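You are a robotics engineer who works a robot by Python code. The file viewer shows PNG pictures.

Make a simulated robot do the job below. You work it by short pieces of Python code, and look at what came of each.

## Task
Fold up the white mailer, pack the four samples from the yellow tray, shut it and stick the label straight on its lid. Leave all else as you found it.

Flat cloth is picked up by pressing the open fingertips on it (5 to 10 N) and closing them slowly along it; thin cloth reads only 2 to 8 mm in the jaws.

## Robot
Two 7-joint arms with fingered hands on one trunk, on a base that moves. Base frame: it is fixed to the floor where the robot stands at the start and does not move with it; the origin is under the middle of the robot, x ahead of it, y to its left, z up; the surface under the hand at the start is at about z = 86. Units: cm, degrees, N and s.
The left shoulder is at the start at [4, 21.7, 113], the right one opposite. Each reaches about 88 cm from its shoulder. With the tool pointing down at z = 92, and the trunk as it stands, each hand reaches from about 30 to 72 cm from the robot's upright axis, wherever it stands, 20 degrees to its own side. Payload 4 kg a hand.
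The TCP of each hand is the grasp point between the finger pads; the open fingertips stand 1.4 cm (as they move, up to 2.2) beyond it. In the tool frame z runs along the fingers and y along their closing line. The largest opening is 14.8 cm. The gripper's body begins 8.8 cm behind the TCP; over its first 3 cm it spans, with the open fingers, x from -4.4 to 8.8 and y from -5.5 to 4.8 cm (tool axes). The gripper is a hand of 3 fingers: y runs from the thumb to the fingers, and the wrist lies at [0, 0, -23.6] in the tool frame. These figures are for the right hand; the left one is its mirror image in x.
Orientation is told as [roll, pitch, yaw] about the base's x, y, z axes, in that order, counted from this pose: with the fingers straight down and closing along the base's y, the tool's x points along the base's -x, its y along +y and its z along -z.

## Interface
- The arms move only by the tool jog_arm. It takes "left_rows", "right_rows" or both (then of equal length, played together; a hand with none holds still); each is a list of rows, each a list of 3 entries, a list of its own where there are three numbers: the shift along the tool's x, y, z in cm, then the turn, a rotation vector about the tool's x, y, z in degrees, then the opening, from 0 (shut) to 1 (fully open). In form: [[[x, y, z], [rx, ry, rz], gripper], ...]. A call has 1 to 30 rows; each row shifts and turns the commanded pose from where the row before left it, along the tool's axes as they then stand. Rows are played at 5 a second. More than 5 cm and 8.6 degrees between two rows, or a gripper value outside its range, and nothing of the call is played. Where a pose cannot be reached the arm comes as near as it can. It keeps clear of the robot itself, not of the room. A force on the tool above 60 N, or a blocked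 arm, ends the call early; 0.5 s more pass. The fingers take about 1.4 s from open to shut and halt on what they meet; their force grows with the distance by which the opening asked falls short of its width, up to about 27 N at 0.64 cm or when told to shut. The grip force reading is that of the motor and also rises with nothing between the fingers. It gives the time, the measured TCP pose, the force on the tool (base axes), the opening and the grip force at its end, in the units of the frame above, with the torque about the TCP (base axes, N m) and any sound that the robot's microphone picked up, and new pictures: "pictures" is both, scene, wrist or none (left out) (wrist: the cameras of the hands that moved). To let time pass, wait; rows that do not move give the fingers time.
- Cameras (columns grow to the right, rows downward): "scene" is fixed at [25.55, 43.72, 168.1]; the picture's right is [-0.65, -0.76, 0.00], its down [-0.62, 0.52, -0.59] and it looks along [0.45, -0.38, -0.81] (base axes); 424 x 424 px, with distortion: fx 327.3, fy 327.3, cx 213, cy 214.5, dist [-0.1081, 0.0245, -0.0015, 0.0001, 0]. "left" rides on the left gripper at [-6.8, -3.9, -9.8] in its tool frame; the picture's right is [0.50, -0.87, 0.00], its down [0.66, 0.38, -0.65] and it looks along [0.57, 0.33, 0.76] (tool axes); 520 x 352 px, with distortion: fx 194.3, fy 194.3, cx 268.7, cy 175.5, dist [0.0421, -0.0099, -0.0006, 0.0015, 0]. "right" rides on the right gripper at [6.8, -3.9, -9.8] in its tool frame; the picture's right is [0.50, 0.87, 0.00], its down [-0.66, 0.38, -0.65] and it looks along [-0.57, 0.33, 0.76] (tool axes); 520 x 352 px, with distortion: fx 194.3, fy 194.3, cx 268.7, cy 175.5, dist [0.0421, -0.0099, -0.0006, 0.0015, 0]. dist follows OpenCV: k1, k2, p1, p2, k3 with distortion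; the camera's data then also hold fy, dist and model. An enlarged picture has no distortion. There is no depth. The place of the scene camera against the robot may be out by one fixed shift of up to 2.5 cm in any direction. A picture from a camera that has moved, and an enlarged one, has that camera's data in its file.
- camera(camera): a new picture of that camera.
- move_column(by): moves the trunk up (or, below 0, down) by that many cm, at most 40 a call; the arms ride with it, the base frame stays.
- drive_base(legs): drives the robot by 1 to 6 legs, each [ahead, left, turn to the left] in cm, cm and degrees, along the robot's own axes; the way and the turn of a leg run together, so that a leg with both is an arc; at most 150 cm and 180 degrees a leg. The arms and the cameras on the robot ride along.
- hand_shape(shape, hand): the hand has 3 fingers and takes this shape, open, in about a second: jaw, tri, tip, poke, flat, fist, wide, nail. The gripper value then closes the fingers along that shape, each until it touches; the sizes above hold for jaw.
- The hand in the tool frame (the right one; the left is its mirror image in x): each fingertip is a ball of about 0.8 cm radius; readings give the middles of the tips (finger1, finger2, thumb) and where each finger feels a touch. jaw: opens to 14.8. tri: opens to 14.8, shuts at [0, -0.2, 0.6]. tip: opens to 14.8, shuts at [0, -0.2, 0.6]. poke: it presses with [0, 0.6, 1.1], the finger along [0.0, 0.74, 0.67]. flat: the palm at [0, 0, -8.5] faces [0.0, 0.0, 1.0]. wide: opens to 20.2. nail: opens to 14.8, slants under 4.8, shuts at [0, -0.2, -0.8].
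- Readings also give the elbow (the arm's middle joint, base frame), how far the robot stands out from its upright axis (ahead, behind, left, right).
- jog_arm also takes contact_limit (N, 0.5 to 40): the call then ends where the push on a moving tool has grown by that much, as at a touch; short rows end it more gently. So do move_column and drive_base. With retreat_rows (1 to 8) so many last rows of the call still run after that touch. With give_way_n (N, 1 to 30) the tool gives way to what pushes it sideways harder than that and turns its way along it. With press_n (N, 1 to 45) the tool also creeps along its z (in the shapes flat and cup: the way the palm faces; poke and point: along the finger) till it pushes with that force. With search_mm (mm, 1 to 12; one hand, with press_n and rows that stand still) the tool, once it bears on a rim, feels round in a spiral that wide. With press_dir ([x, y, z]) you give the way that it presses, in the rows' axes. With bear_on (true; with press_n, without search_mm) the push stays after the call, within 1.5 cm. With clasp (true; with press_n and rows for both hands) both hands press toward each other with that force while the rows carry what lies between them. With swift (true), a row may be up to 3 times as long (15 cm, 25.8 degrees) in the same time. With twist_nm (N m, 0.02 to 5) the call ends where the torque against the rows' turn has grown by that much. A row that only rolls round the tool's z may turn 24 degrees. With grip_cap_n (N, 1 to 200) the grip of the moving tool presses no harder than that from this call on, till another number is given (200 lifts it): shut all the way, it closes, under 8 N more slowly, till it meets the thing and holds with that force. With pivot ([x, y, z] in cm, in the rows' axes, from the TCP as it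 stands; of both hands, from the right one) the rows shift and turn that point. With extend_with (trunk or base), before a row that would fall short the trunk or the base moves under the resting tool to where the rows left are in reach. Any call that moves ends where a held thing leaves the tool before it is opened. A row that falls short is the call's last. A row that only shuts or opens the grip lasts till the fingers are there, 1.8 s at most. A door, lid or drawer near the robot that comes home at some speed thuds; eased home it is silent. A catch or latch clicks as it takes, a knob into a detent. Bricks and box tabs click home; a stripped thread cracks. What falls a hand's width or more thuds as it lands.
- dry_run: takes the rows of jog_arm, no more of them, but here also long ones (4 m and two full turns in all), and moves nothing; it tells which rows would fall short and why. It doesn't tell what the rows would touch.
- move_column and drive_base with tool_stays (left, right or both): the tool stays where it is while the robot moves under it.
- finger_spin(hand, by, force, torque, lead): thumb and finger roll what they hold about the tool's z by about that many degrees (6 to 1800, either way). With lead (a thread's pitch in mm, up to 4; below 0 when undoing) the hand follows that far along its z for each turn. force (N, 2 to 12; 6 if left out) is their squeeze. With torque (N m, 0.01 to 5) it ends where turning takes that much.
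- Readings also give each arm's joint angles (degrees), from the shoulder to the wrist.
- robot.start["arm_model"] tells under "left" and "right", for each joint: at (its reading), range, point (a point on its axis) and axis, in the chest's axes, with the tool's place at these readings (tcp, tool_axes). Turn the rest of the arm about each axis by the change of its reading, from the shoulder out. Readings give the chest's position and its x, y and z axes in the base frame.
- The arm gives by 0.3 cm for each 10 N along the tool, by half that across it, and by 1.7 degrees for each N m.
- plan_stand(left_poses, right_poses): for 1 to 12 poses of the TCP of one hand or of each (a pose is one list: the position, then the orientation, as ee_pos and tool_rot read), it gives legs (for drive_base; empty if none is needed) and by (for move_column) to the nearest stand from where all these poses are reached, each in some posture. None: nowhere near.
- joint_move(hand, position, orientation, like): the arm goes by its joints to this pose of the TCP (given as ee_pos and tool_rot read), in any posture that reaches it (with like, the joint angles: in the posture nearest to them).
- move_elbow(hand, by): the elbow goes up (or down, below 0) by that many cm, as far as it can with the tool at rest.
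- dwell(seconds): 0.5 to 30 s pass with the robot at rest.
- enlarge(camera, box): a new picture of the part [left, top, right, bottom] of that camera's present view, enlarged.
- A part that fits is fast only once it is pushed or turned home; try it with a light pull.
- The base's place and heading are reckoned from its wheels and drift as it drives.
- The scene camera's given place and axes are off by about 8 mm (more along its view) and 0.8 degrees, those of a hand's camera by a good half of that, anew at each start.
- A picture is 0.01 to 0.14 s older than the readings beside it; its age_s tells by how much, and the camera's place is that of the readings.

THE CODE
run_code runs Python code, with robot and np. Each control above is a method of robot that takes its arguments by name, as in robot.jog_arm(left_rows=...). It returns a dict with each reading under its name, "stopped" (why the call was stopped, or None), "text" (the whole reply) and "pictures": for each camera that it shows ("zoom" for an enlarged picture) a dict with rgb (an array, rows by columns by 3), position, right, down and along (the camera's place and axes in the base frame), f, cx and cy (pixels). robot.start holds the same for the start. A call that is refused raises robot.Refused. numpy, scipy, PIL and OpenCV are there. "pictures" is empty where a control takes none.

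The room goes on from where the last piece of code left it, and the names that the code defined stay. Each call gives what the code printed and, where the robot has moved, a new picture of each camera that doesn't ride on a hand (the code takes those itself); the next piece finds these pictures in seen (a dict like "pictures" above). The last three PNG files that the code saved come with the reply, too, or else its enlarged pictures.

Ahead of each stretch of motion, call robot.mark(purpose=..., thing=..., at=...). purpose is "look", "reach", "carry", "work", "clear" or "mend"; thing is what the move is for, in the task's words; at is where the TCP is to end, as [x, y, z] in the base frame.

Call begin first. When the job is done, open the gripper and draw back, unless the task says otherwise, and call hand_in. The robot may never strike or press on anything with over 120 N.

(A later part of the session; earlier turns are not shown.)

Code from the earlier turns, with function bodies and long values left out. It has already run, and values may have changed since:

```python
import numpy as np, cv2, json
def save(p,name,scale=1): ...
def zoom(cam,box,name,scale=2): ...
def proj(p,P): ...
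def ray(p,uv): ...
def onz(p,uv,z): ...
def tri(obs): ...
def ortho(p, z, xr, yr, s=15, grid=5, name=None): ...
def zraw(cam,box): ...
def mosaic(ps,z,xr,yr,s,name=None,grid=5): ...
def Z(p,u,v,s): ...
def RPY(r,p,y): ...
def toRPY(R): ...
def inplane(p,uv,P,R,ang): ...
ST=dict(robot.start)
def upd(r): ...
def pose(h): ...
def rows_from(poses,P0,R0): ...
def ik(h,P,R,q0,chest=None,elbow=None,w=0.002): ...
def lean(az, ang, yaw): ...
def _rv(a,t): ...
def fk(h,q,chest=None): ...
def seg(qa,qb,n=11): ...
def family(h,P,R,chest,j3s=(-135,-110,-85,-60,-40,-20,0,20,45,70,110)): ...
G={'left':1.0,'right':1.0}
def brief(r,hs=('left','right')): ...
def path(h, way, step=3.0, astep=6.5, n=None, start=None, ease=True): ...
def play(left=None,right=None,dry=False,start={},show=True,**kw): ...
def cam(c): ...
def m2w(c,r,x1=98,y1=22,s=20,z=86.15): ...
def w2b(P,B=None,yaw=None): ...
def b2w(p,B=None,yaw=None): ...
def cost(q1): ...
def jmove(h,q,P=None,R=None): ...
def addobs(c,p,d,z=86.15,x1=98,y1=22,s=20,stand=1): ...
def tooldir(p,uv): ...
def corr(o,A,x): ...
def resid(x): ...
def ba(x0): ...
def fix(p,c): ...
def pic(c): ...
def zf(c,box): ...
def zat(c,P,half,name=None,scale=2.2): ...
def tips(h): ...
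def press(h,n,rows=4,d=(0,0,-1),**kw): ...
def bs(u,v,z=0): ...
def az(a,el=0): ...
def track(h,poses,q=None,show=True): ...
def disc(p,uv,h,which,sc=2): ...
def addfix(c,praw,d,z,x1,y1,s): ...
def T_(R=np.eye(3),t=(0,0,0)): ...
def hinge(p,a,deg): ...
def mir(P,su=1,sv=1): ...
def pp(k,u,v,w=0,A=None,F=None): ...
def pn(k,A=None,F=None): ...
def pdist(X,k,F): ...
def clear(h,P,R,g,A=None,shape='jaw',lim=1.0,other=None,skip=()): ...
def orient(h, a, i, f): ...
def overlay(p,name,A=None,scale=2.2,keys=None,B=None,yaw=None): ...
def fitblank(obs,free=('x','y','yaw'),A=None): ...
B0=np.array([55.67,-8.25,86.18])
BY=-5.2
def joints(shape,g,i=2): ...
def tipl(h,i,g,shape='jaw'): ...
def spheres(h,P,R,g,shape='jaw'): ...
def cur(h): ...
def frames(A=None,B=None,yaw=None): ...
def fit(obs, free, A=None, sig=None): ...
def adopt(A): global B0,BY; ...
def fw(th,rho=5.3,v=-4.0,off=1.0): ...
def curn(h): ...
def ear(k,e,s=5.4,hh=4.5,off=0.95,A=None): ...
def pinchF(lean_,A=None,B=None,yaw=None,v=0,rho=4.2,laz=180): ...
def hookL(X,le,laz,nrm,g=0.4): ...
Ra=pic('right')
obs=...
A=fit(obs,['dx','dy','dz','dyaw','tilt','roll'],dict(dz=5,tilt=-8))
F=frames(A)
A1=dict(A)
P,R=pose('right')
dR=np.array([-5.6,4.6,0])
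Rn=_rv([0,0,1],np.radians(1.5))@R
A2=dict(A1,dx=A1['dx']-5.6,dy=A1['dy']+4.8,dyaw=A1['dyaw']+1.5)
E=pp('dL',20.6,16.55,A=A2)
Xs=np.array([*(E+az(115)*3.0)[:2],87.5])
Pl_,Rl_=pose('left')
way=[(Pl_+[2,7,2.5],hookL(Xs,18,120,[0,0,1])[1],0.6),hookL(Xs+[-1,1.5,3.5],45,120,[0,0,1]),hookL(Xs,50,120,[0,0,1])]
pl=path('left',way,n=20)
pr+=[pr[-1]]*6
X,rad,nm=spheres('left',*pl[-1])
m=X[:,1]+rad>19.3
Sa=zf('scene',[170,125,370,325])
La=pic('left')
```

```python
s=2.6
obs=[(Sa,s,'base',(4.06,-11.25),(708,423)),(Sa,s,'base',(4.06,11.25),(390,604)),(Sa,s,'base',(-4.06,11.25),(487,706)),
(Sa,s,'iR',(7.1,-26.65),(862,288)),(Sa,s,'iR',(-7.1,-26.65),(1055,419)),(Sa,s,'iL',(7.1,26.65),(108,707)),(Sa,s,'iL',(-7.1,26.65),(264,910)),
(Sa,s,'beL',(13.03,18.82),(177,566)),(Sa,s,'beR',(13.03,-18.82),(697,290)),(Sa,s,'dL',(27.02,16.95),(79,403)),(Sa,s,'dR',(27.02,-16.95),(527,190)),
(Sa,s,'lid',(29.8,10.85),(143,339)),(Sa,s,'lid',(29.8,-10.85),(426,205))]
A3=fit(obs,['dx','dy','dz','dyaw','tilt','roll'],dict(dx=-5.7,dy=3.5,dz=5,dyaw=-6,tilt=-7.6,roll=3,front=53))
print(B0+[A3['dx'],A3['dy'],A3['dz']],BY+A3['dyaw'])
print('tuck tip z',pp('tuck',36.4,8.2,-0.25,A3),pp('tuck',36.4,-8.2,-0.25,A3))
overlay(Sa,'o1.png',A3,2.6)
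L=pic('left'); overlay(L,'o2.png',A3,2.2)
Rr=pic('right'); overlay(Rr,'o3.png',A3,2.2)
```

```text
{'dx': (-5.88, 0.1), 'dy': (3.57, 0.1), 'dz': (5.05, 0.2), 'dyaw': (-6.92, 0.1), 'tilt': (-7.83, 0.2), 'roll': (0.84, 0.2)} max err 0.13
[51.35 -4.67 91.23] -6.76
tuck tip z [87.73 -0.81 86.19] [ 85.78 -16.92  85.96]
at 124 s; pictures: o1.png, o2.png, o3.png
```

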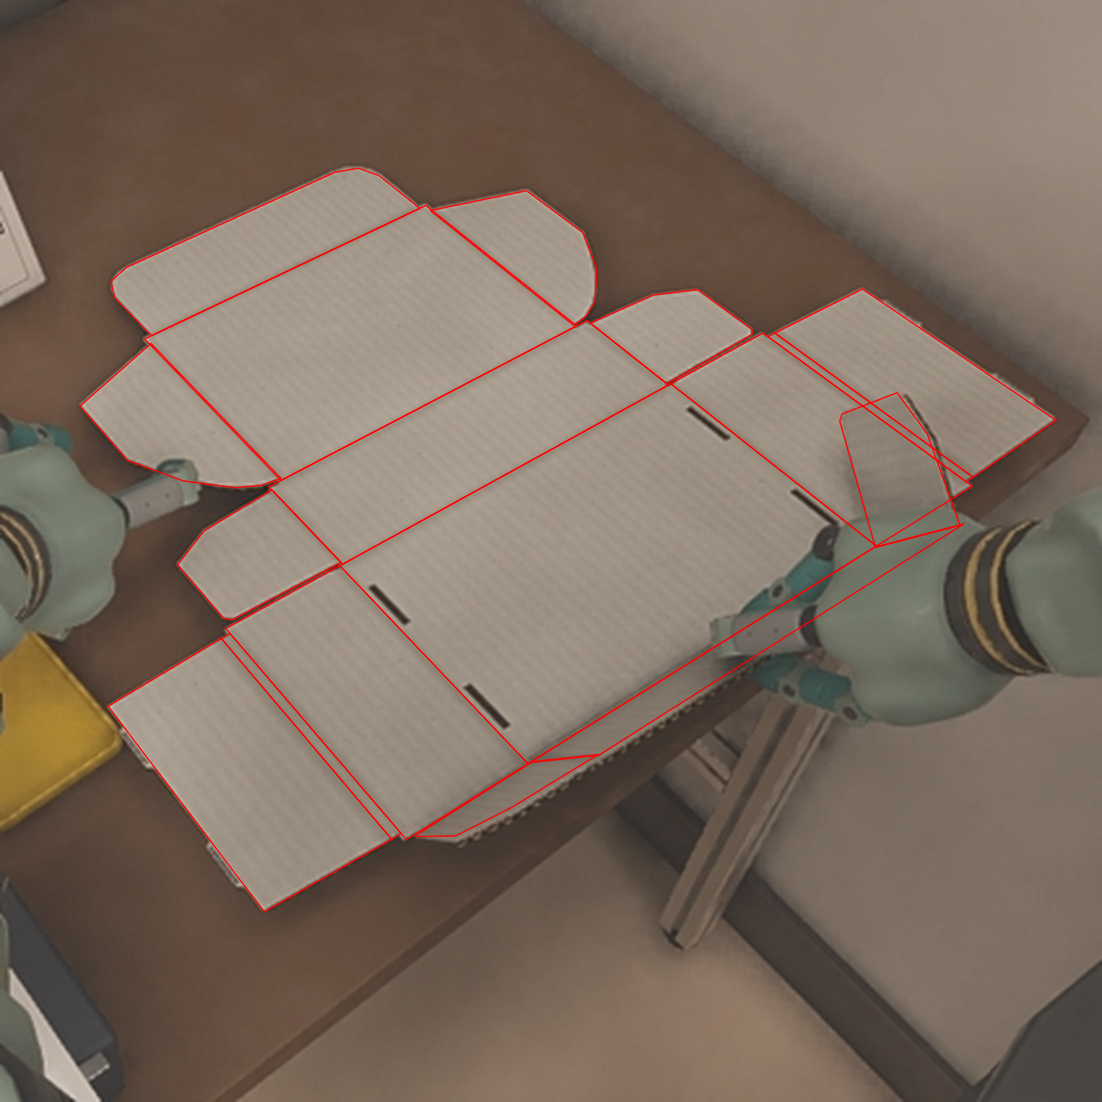

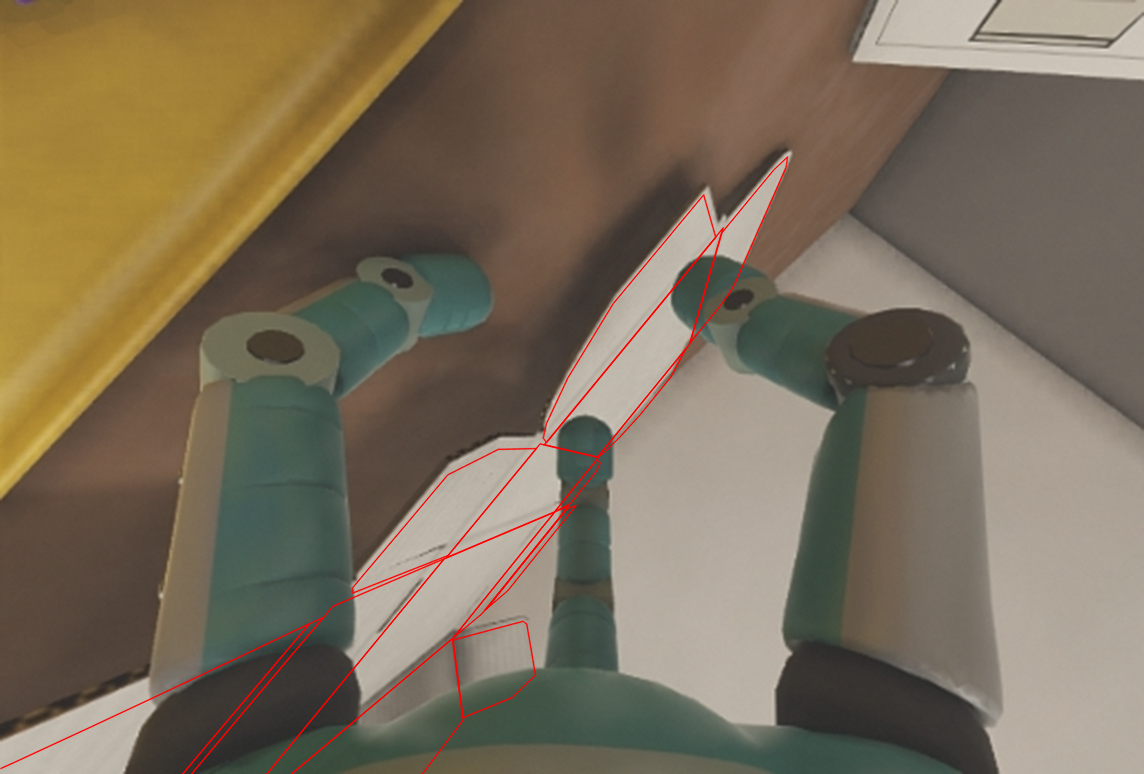

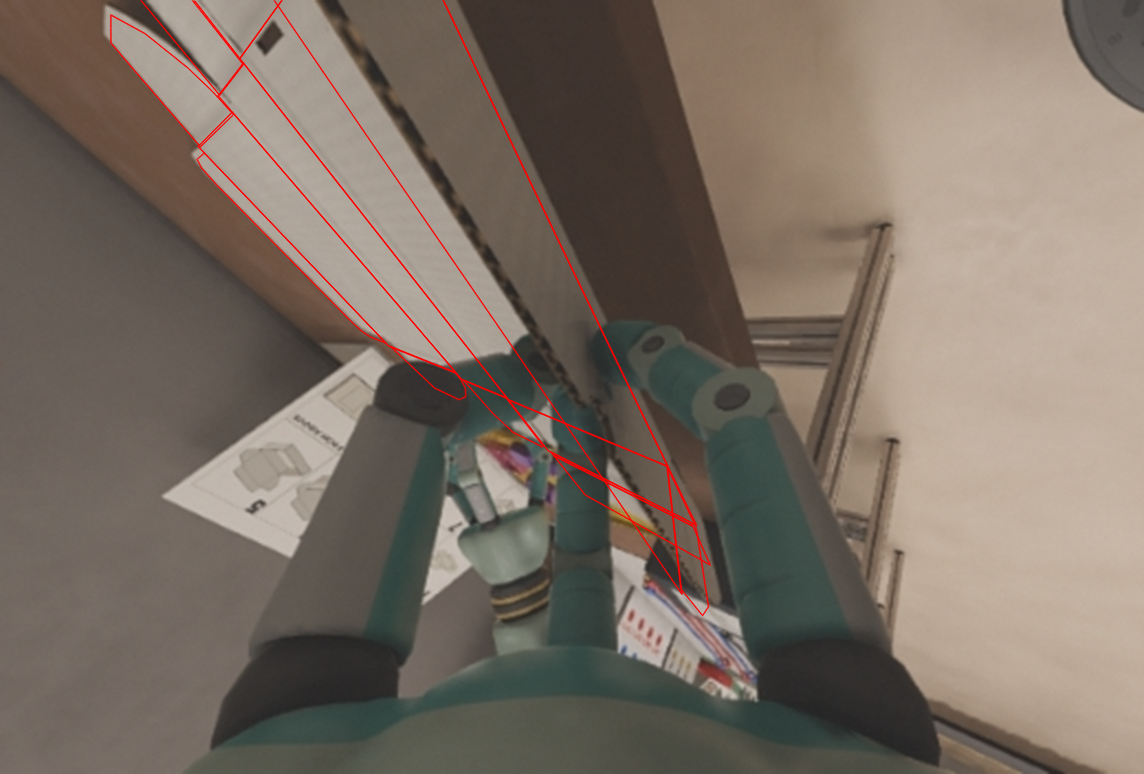

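```python
e=((-14.8,-11.67),(-14.8,11.67))
A3=fit([(Rr,2.2,'front',e,(345,25)),(Rr,2.2,'front',e,(520,300)),(Rr,2.2,'front',e,(650,510))],['front'],A3)
print(tips('right'),tips('left'))
F=frames(A3)
Ti=np.linalg.inv(F['front']); print((tips('right')@Ti[:3,:3].T+Ti[:3,3]).round(2))
Ti=np.linalg.inv(F['dL']); print((tips('left')@Ti[:3,:3].T+Ti[:3,3]).round(2))
for u,v in((21,15),(21,14.5),(21,14),(20,14),(19.5,13.5),(20.5,13.5)):
  for le,la in((50,120),(58,120),(58,108),(65,112)):
    X=pp('dL',u,v,0,A3); X[2]=87.05
    P,R,g=hookL(X,le,la,[0,0,1])
    print(u,v,le,la,X.round(1),clear('left',P,R,g,A3,lim=0.6))
```

```text
{'front': (46.9, 0.5)} max err 0.07
[[41.05 -3.71 95.39]
 [41.83 -3.22 96.69]
 [42.02 -4.37 96.21]] [[70.79 14.83 87.41]
 [69.73  9.97 91.79]
 [75.52 13.27 91.72]]
[[-11.94  -0.22  -0.41]
 [-12.59   0.38   0.94]
 [-12.02  -0.75   0.94]]
[[17.55 21.86 -1.81]
 [16.47 16.92  2.59]
 [21.84 20.92  3.2 ]]
21 15 50 120 [73.6  7.6 87. ] {'f0-dL': 0.4, 'tip0-dL': 0.5, 'f0-table': 0.4, 'tip0-table': 0.2}
21 15 58 120 [73.6  7.6 87. ] {'f0-dL': 0.6, 'tip0-dL': 0.5, 'f0-table': 0.2, 'tip0-table': 0.2}
21 15 58 108 [73.6  7.6 87. ] {'f0-dL': 0.6, 'tip0-dL': 0.5, 'f0-table': 0.2, 'tip0-table': 0.2}
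21 15 65 112 [73.6  7.6 87. ] {'tip0-dL': 0.5, 'f0-table': -0.1, 'tip0-table': 0.2}
21 14.5 50 120 [73.5  7.2 87. ] {'f0-dL': 0.4, 'tip0-dL': 0.5, 'f0-table': 0.4, 'tip0-table': 0.2}
21 14.5 58 120 [73.5  7.2 87. ] {'f0-dL': 0.6, 'tip0-dL': 0.5, 'f0-table': 0.2, 'tip0-table': 0.2}
21 14.5 58 108 [73.5  7.2 87. ] {'f0-dL': 0.6, 'tip0-dL': 0.5, 'f0-table': 0.2, 'tip0-table': 0.2}
21 14.5 65 112 [73.5  7.2 87. ] {'tip0-dL': 0.5, 'f0-table': -0.1, 'tip0-table': 0.2}
21 14 50 120 [73.5  6.7 87. ] {'f0-dL': 0.3, 'tip0-dL': 0.4, 'f0-table': 0.4, 'tip0-table': 0.2}
21 14 58 120 [73.5  6.7 87. ] {'f0-dL': 0.6, 'tip0-dL': 0.4, 'f0-table': 0.2, 'tip0-table': 0.2}
21 14 58 108 [73.5  6.7 87. ] {'f0-dL': 0.5, 'tip0-dL': 0.4, 'f0-table': 0.2, 'tip0-table': 0.2}
21 14 65 112 [73.5  6.7 87. ] {'tip0-dL': 0.4, 'f0-table': -0.1, 'tip0-table': 0.2}
20 14 50 120 [72.5  6.8 87. ] {'f0-dL': 0.5, 'tip0-dL': 0.6, 'f0-table': 0.4, 'tip0-table': 0.2}
20 14 58 120 [72.5  6.8 87. ] {'tip0-dL': 0.6, 'f0-table': 0.2, 'tip0-table': 0.2}
20 14 58 108 [72.5  6.8 87. ] {'tip0-dL': 0.6, 'f0-table': 0.2, 'tip0-table': 0.2}
20 14 65 112 [72.5  6.8 87. ] {'tip0-dL': 0.6, 'f0-table': -0.1, 'tip0-table': 0.2}
19.5 13.5 50 120 [71.9  6.3 87. ] {'f0-dL': 0.5, 'f0-table': 0.4, 'tip0-table': 0.2}
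19.5 13.5 58 120 [71.9  6.3 87. ] {'f0-table': 0.2, 'tip0-table': 0.2}
19.5 13.5 58 108 [71.9  6.3 87. ] {'f0-table': 0.2, 'tip0-table': 0.2}
19.5 13.5 65 112 [71.9  6.3 87. ] {'f0-table': -0.1, 'tip0-table': 0.2}
20.5 13.5 50 120 [72.9  6.2 87. ] {'f0-dL': 0.2, 'tip0-dL': 0.5, 'f0-table': 0.4, 'tip0-table': 0.2}
20.5 13.5 58 120 [72.9  6.2 87. ] {'tip0-dL': 0.5, 'f0-table': 0.2, 'tip0-table': 0.2}
20.5 13.5 58 108 [72.9  6.2 87. ] {'f0-dL': 0.6, 'tip0-dL': 0.5, 'f0-table': 0.2, 'tip0-table': 0.2}
20.5 13.5 65 112 [72.9  6.2 87. ] {'tip0-dL': 0.5, 'f0-table': -0.1, 'tip0-table': 0.2}
at 124 s; pictures: none, as the robot has not moved
```

```python
def Tm(P,R):
    T=np.eye(4);T[:3,:3]=R;T[:3,3]=P;return T
def carryT(k,Aold,Anew,P,R):
    D=frames(Anew)[k]@np.linalg.inv(frames(Aold)[k]); T=D@Tm(P,R); return T[:3,3],T[:3,:3]
Af=dict(A3,dz=0,tilt=0,roll=0,front=55,dx=A3['dx']+0.25)
Pl,Rl=carryT('front',A3,Af,*pose('right')); print(Pl,toRPY(Rl),pose('right')[0])
def mouth(A,le=25,g=0.7,u=-2.8,v=0.0,dz=0.0):
    y=BY+A.get('dyaw',0); a=az(180+y,90-le); R=orient('right',a,0,az(180+y,-le))
    mid=(tipl('right',1,g)+tipl('right',2,g))/2
    return pp('base',u,v,0.8+dz,A)-R@mid,R,g
Ah=dict(Af,front=60)
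for le,g,u in((25,0.7,-2.8),(28,0.7,-2.8),(25,0.65,-3),(30,0.7,-3),(22,0.7,-2.5)):
    P,R,g=mouth(Ah,le,g,u)
    print(le,g,u,P.round(1),clear('right',P,R,g,Ah,lim=1.2,skip=[('tip1','base'),('tip2','base'),('f1','base'),('f2','base'),('tip1','table'),('tip2','table'),('f1','table'),('f2','table')]))
    for th in(120,125,130,135):
        c=clear('right',P,R,g,dict(Ah,back=th),lim=1.5); print('    ',th,{k:v for k,v in c.items() if k.split('-')[1] in('lid','tuck','back','dL','dR')})
```

```text
[41.63 -3.77 90.33] [-18.48 -27.03  36.44] [41.42 -3.83 96.42]
25 0.7 -2.8 [45.9 -4.  86.3] {'f0-front': 0.9, 'palm-front': 1.1, 'tip0-table': 0.8}
     120 {}
     125 {'wrist-tuck': 0.6}
     130 {'wrist-tuck': -1.6}
     135 {'palm-lid': 0.7, 'wrist-lid': 1.3, 'wrist-tuck': -3.1}
28 0.7 -2.8 [45.9 -4.  86.1] {'f0-front': 1.1, 'palm-front': 0.8, 'tip0-table': 0.6}
     120 {}
     125 {}
     130 {'wrist-tuck': -0.4}
     135 {'palm-lid': 1.3, 'wrist-tuck': -2.3}
25 0.65 -3 [45.9 -4.  86.3] {'f0-front': 1.0, 'palm-front': 1.2, 'tip0-table': 0.5}
     120 {}
     125 {'wrist-tuck': 0.6}
     130 {'wrist-tuck': -1.5}
     135 {'palm-lid': 0.6, 'wrist-lid': 1.3, 'wrist-tuck': -3.0}
30 0.7 -3 [45.8 -4.  86. ] {'palm-front': 0.7, 'tip0-table': 0.7}
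     120 {}
     125 {}
     130 {'wrist-tuck': 0.5}
     135 {'wrist-tuck': -1.4}
22 0.7 -2.5 [46.2 -4.  86.4] {'f0-front': 0.4, 'tip0-table': 0.7}
     120 {'wrist-tuck': 1.4}
     125 {'wrist-tuck': -0.9}
     130 {'wrist-tuck': -2.9}
     135 {'palm-lid': -0.1, 'wrist-lid': 0.2, 'wrist-tuck': -3.9}
at 124 s; pictures: none, as the robot has not moved
```

```python
Xh=pp('dL',20.7,14.0,0,A3); Xh[2]=87.1
HL=hookL(Xh,53,118,[0,0,1])
pL=path('left',[HL],step=1.6)
for P,R,g in pL: print((P+R@tipl('left',0,g)).round(2),clear('left',P,R,g,A3,lim=0.5))
Pm,Rm,gm=mouth(Ah,28,0.7,-2.9,dz=0.5)
pR1=path('right',[(Pl+[0,0,0.25],Rl,0)],step=1.5)
pR2=path('right',[(Pl+[0.3,0,0.0],Rl,0.25),((Pl+Pm)/2+[0.0,0,0.4],Rm,0.62),(Pm,Rm,gm)],step=1.5,start=(Pl+[0,0,0.25],Rl,0))
for P,R,g in pR2: print(P.round(1),round(g,2),clear('right',P,R,g,Ah,lim=0.7))
track('left',pL); track('right',pR1+pR2)
play(left=pL,dry=True); play(right=pR1+pR2,dry=True)
```

```text
[70.99 14.07 87.39] {}
[71.24 13.19 87.36] {}
[71.58 12.05 87.31] {}
[71.97 10.73 87.26] {'tip0-table': 0.5}
[72.36  9.4  87.21] {'f0-table': 0.5, 'tip0-table': 0.4}
[72.7   8.26 87.16] {'tip0-dL': 0.5, 'f0-table': 0.4, 'tip0-table': 0.4}
[72.96  7.39 87.13] {'f0-dL': 0.5, 'tip0-dL': 0.5, 'f0-table': 0.4, 'tip0-table': 0.3}
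[73.16  6.69 87.1 ] {'f0-dL': 0.5, 'tip0-dL': 0.4, 'f0-table': 0.4, 'tip0-table': 0.3}
[41.7 -3.8 90.5] 0.09 {'tip0-front': 0.1, 'f1-front': 0.3, 'tip1-front': -0.0, 'tip2-front': 0.3}
[41.8 -3.8 90.4] 0.2 {'f1-front': 0.6, 'tip1-front': 0.3}
[42.2 -3.8 90.1] 0.35 {}
[43.2 -3.8 89.4] 0.52 {}
[44.1 -3.9 88.6] 0.63 {}
[44.8 -3.9 87.8] 0.66 {}
[45.4 -4.  87.1] 0.68 {}
[45.8 -4.  86.6] 0.7 {'tip1-base': 0.5, 'tip2-base': 0.5, 'tip1-table': 0.7, 'tip2-table': 0.7}
    [ 57.  26. -69.  54. -90.  42.  -2.] 0.0 [ 39.  40. 113.]
    [ 57.  24. -69.  53. -90.  42.  -3.] 0.0 [ 39.  39. 113.]
    [ 58.  20. -68.  48. -89.  43.  -6.] 0.0 [ 40.  37. 113.]
    [ 58.  15. -67.  41. -87.  43. -11.] 0.0 [ 40.  34. 113.]
    [ 59.  12. -66.  36. -85.  44. -15.] 0.0 [ 40.  32. 113.]
    [ 24.  19. -51. 137. 127. 149.  50.] 0.0 [ 19. -25.  99.]
    [ 17.  18. -47. 132. 131. 136.  53.] 0.0 [ 15. -23.  97.]
    [ 14.  17. -46. 130. 133. 130.  55.] 0.0 [ 14. -23.  97.]
    [ 16.  14. -45. 124. 132. 132.  57.] 0.0 [ 15. -21.  97.]
    [ 15.  11. -41. 116. 137. 123.  60.] 0.0 [ 15. -19.  96.]
every row is in reach
left fingertips at the last pose, as now bent (base frame): [[73.3, 6.7, 87.1], [72.0, 2.1, 91.6], [77.8, 5.2, 91.6]]
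every row is in reach
right fingertips at the last pose, as now bent (base frame): [[45.5, -3.7, 85.5], [46.4, -3.4, 86.8], [46.4, -4.6, 86.3]]
at 124 s; pictures: scene
```

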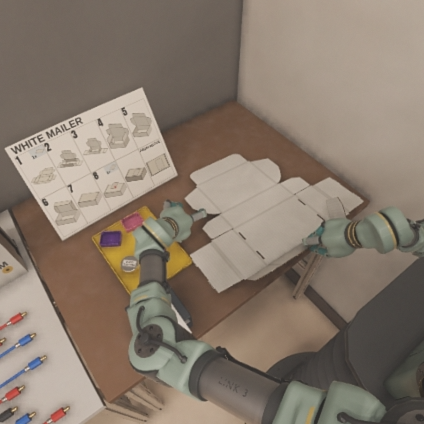

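```python
robot.mark(purpose='reach',thing='white mailer (under the lid, to raise the back wall)',at=HL[0].round(1).tolist())
r=play(left=pL)
print(tips('left'))
L=pic('left'); overlay(L,'o2.png',A3,2.2)
Sa=zf('scene',[170,125,370,325]); overlay(Sa,'o1.png',A3,2.6)
```

```text
t 126.8 stopped: None
  left [74.23, 5.07, 90.48] [-33.6, 43.8, 74.2] F [-0.3, -0.2, 1.0] gap 5.89 grip 0.0 q [58.9, 13.0, -66.3, 38.8, -86.0, 43.2, -12.4] elbow [40.4, 32.17, 113.13]
  > left_touch: [[-5.17, 3.0, -0.44], -, -]
  > right_touch: [[0.25, 0.26, 0.69], [-0.39, 0.36, 0.19], [0.25, -0.26, 0.52]]
  > left joints allow a turn about the tool's z of: [150.0, -190.0]
  > stops so far: 1
[[73.33  6.63 87.15]
 [72.07  2.09 91.66]
 [77.97  5.19 91.61]]
at 127 s; pictures: scene, o2.png, o1.png
```

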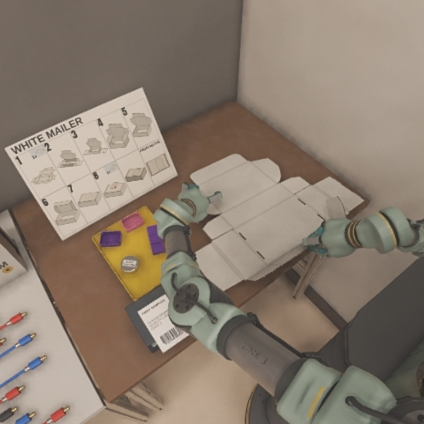

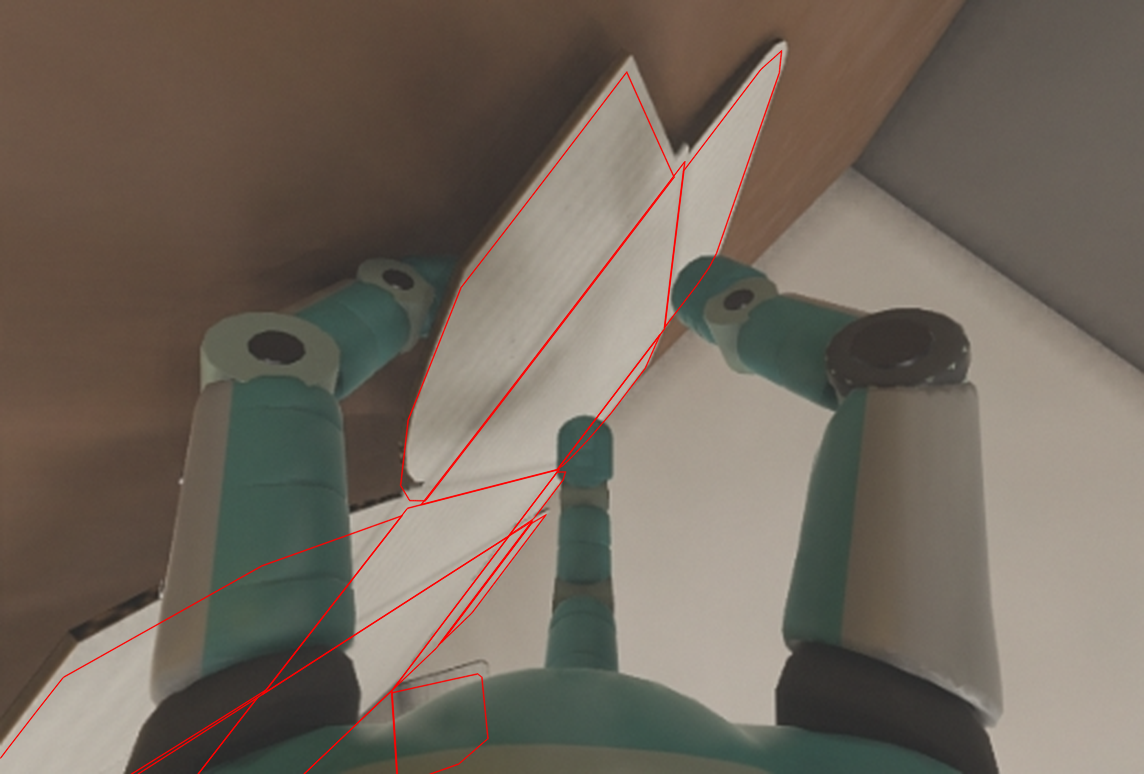

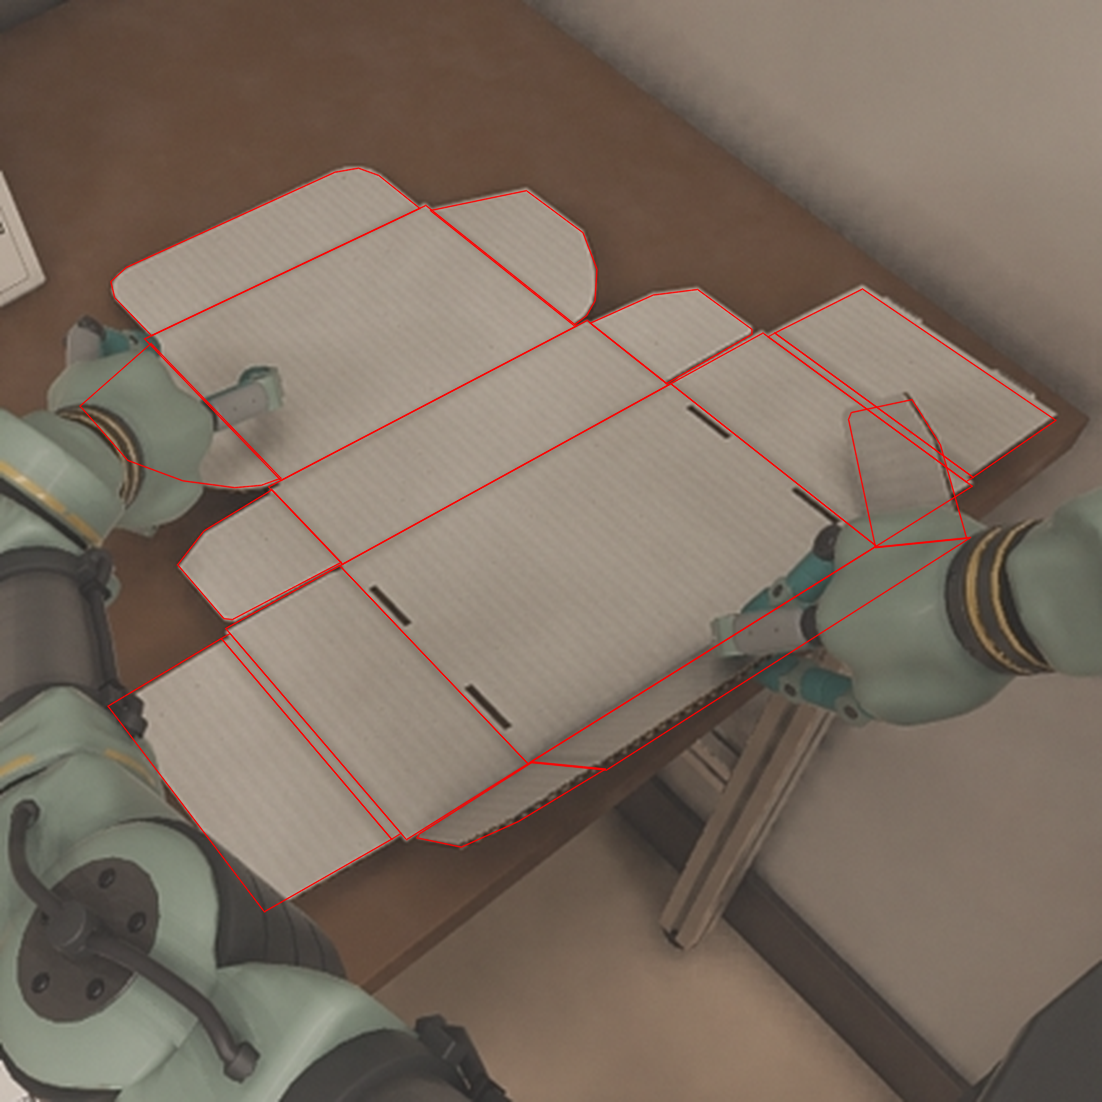

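```python
robot.mark(purpose='carry',thing='white mailer',at=(Pl+[0,0,0.25]).round(1).tolist())
P,R=pose('left')
r=play(left=path('left',[(P+[0,0,0.3],R,0.4)],n=len(pR1)),right=pR1)
Sa=zf('scene',[170,125,370,325]); overlay(Sa,'o1.png',dict(Af),2.6)
L=pic('left'); overlay(L,'o2.png',Af,2.2)
```

```text
t 129.5 stopped: None
  left [74.15, 5.0, 90.73] [-33.6, 43.7, 74.1] F [-0.5, -0.6, -1.3] gap 5.94 grip 0.0 q [59.0, 13.5, -66.7, 40.0, -86.4, 42.9, -11.3] elbow [40.33, 32.93, 113.42]
  right [41.57, -3.64, 90.54] [-18.3, -27.3, 36.7] F [0.4, -0.2, 0.0] gap 0.45 grip 10.0 q [13.1, 17.0, -45.9, 131.1, 133.0, 129.4, 54.6] elbow [13.37, -22.76, 96.92]
  > left_touch: [[-2.74, 1.65, 0.0], -, -]
  > right_touch: [[0.37, 0.33, 0.71], [-0.32, 0.41, 0.43], [0.22, -0.24, 0.54]]
  > left joints allow a turn about the tool's z of: [160.0, -180.0]
  > right joints allow a turn about the tool's z of: [60.0, -290.0]
  > stops so far: 1
at 129 s; pictures: scene, o1.png, o2.png
```

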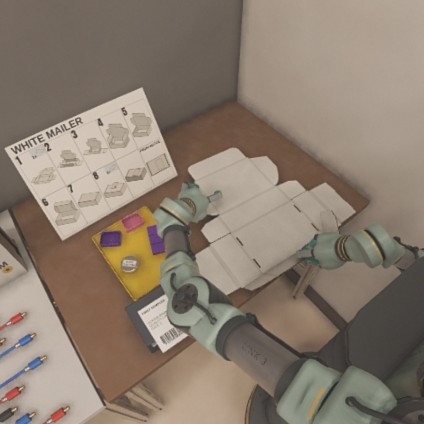

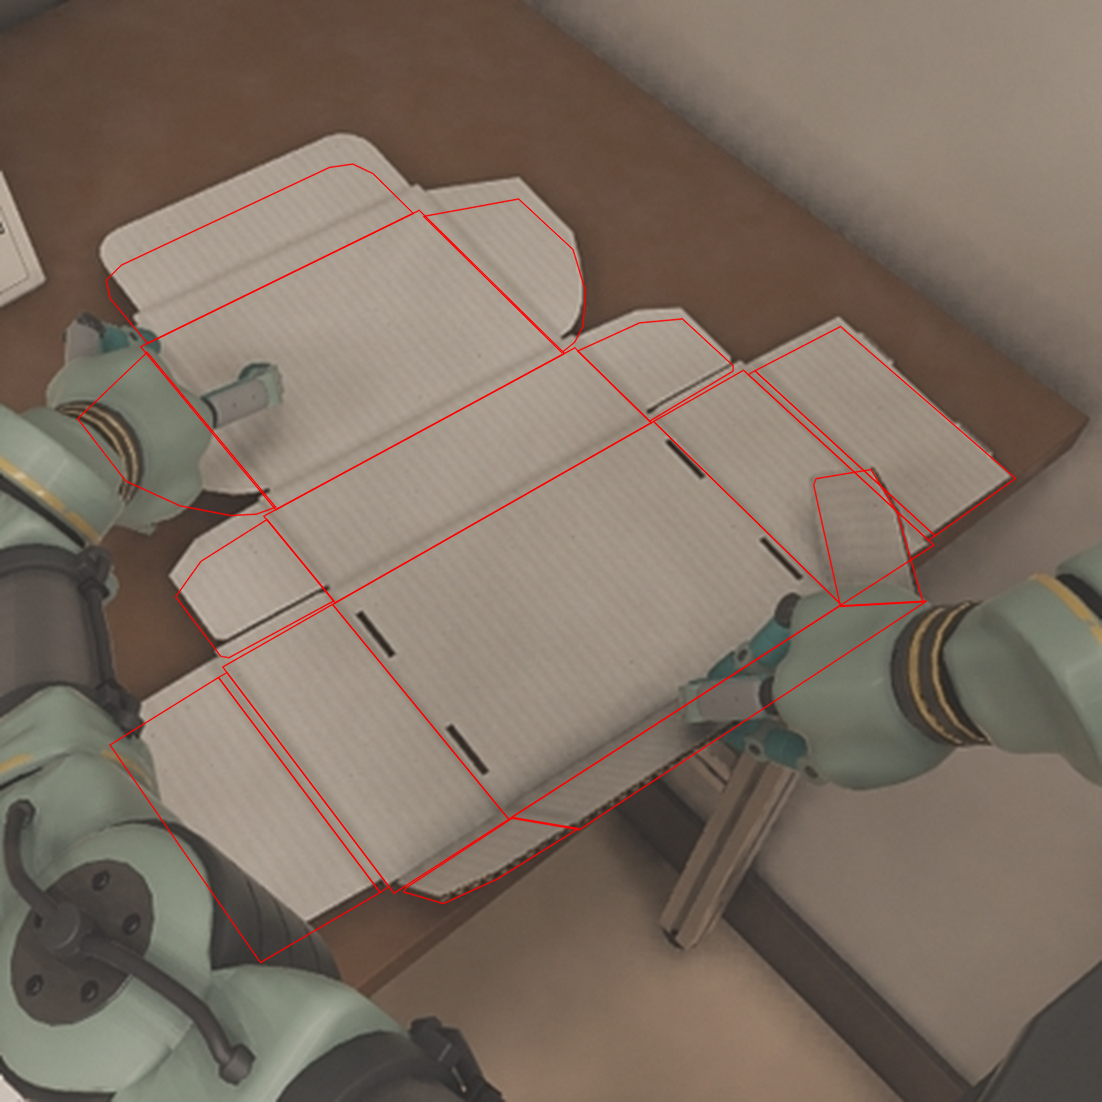

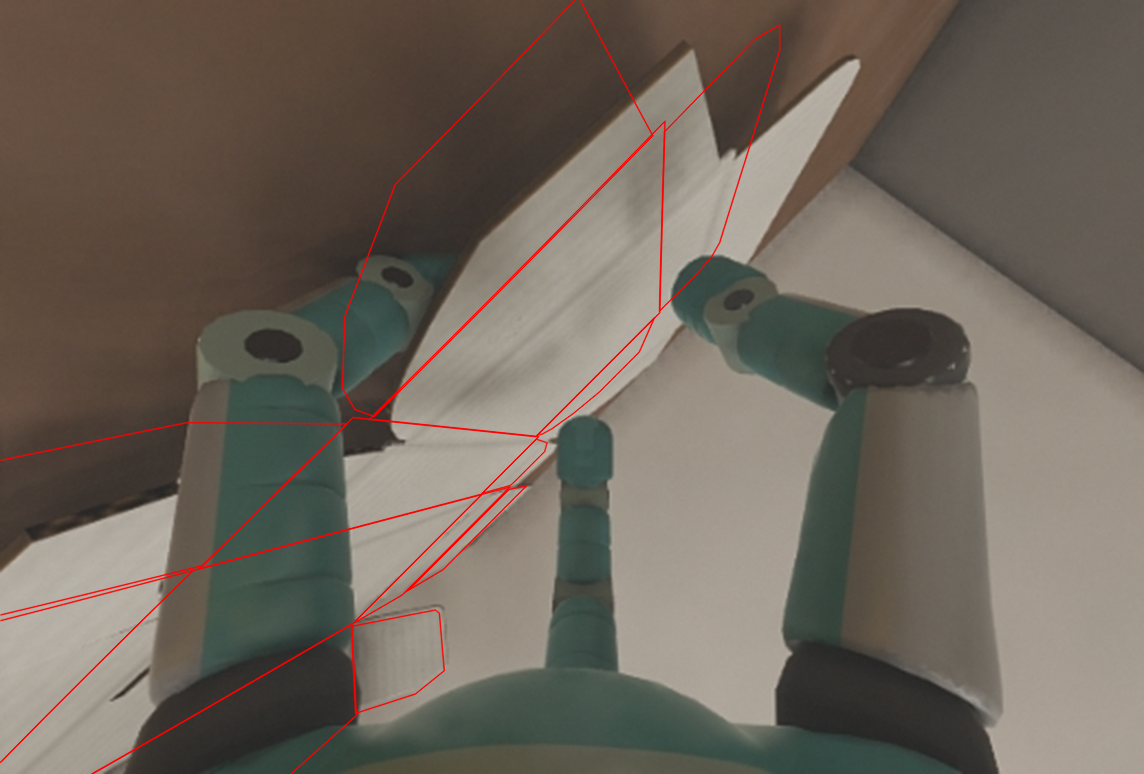

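```python
P0,R0=pose('right')
Pm,Rm,gm=mouth(Ah,28,0.7,-2.8,dz=0.55)
pR2=path('right',[(P0+[0.3,0,-0.1],R0,0.25),((Pl+Pm)/2+[0.0,0,0.5],Rm,0.62),(Pm,Rm,gm)],step=1.3)
robot.mark(purpose='reach',thing='white mailer (hold its floor down)',at=Pm.round(1).tolist())
r=play(right=pR2,grip_cap_n=200)
print(tips('right'))
Sa=zf('scene',[170,125,370,325]); overlay(Sa,'o1.png',Ah,2.6)
Rr=pic('right'); overlay(Rr,'o3.png',Ah,2.2)
```

```text
t 132.3 stopped: None
  right [46.0, -3.89, 86.51] [-15.0, -24.1, 26.4] F [0.4, 0.1, -0.1] gap 10.44 grip 0.3 q [14.7, 10.9, -40.3, 116.4, 135.9, 123.4, 59.4] elbow [15.06, -19.29, 96.3]
  > left_touch: [[-2.73, 1.7, 0.12], -, -]
  > right joints allow a turn about the tool's z of: [40.0, -280.0]
  > stops so far: 1
[[40.7  -3.3  83.05]
 [49.68  1.47 87.62]
 [48.16 -9.3  87.39]]
at 132 s; pictures: scene, o1.png, o3.png
```

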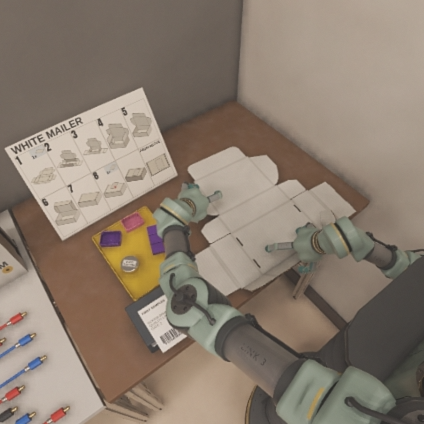

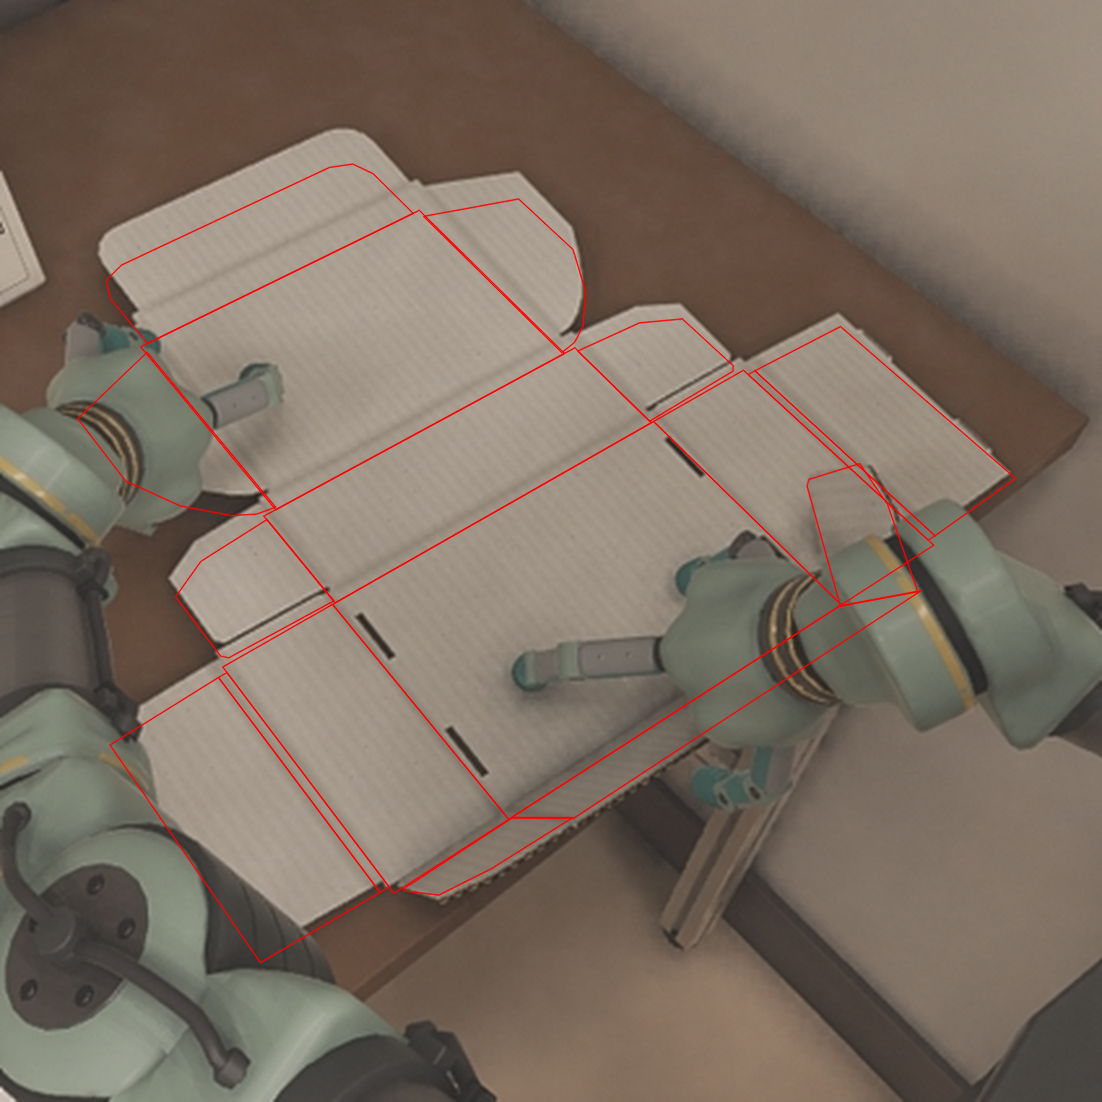

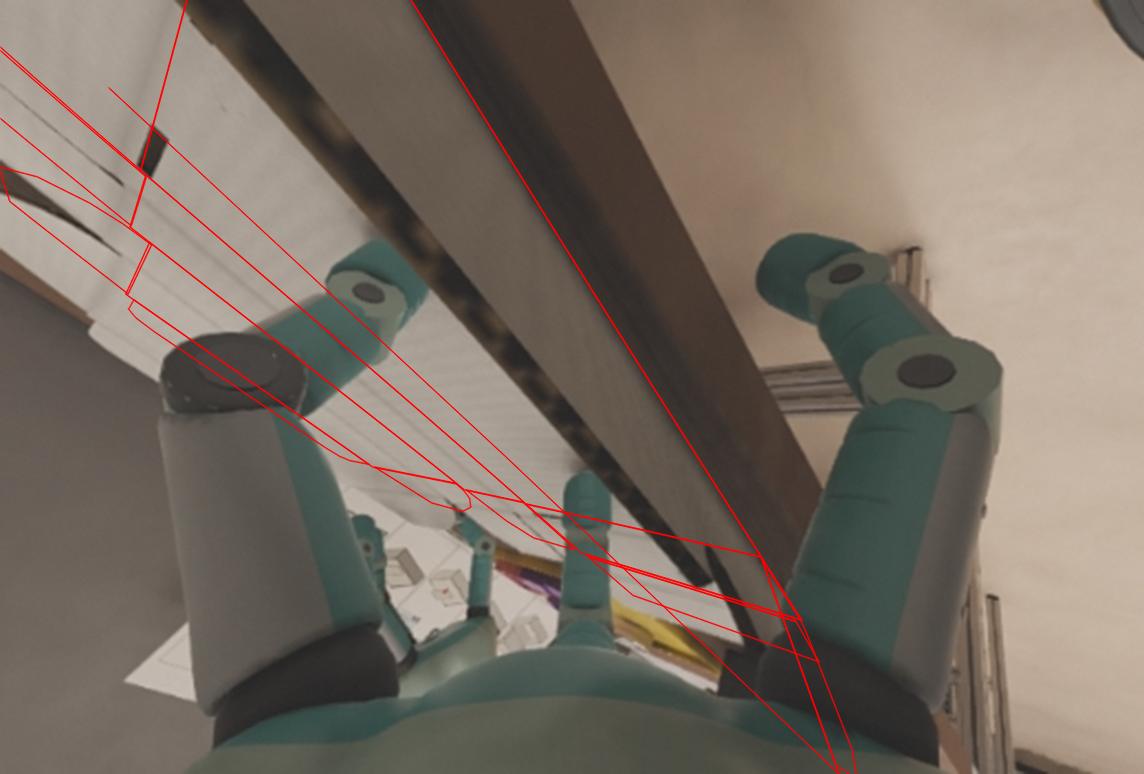

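```python
robot.mark(purpose='work',thing='white mailer (hold its floor down)',at=(Pm-[0,0,0.6]).round(1).tolist())
r=press('right',25,rows=5,bear_on=True)
print(tips('right'),tips('left'),ST['left_ft_force'])
Sa=zf('scene',[170,125,370,325]); overlay(Sa,'o1.png',dict(Ah,back=9,front=53),2.6)
L=pic('left'); overlay(L,'o2.png',dict(Ah,back=9,front=53),2.2)
```

```text
t 133.9 stopped: None
  right [45.99, -3.84, 86.11] [-16.4, -25.8, 27.4] F [-6.1, 0.7, 25.2] gap 9.15 grip 1.7 q [12.7, 10.2, -39.4, 115.7, 136.1, 118.3, 60.7] elbow [13.87, -18.59, 96.01]
  > left_mean force: [0.5, -0.14, -1.62]
  > left_touch: [[-2.8, 1.77, 0.1], -, -]
  > right_mean force: [-3.28, 0.76, 16.3]
  > right_still pressing with: 25
  > right_touch: [[3.92, 2.35, 0.84], [-4.91, 2.65, 1.32], [0.49, -6.11, 1.25]]
  > right joints allow a turn about the tool's z of: [40.0, -280.0]
  > stops so far: 1
[[41.92 -3.42 83.06]
 [49.48  0.26 87.29]
 [48.2  -9.03 87.08]] [[73.    6.78 87.31]
 [71.74  2.29 91.93]
 [77.63  5.4  91.89]] [0.8, 0.8, -0.9]
at 134 s; pictures: scene, o1.png, o2.png
```

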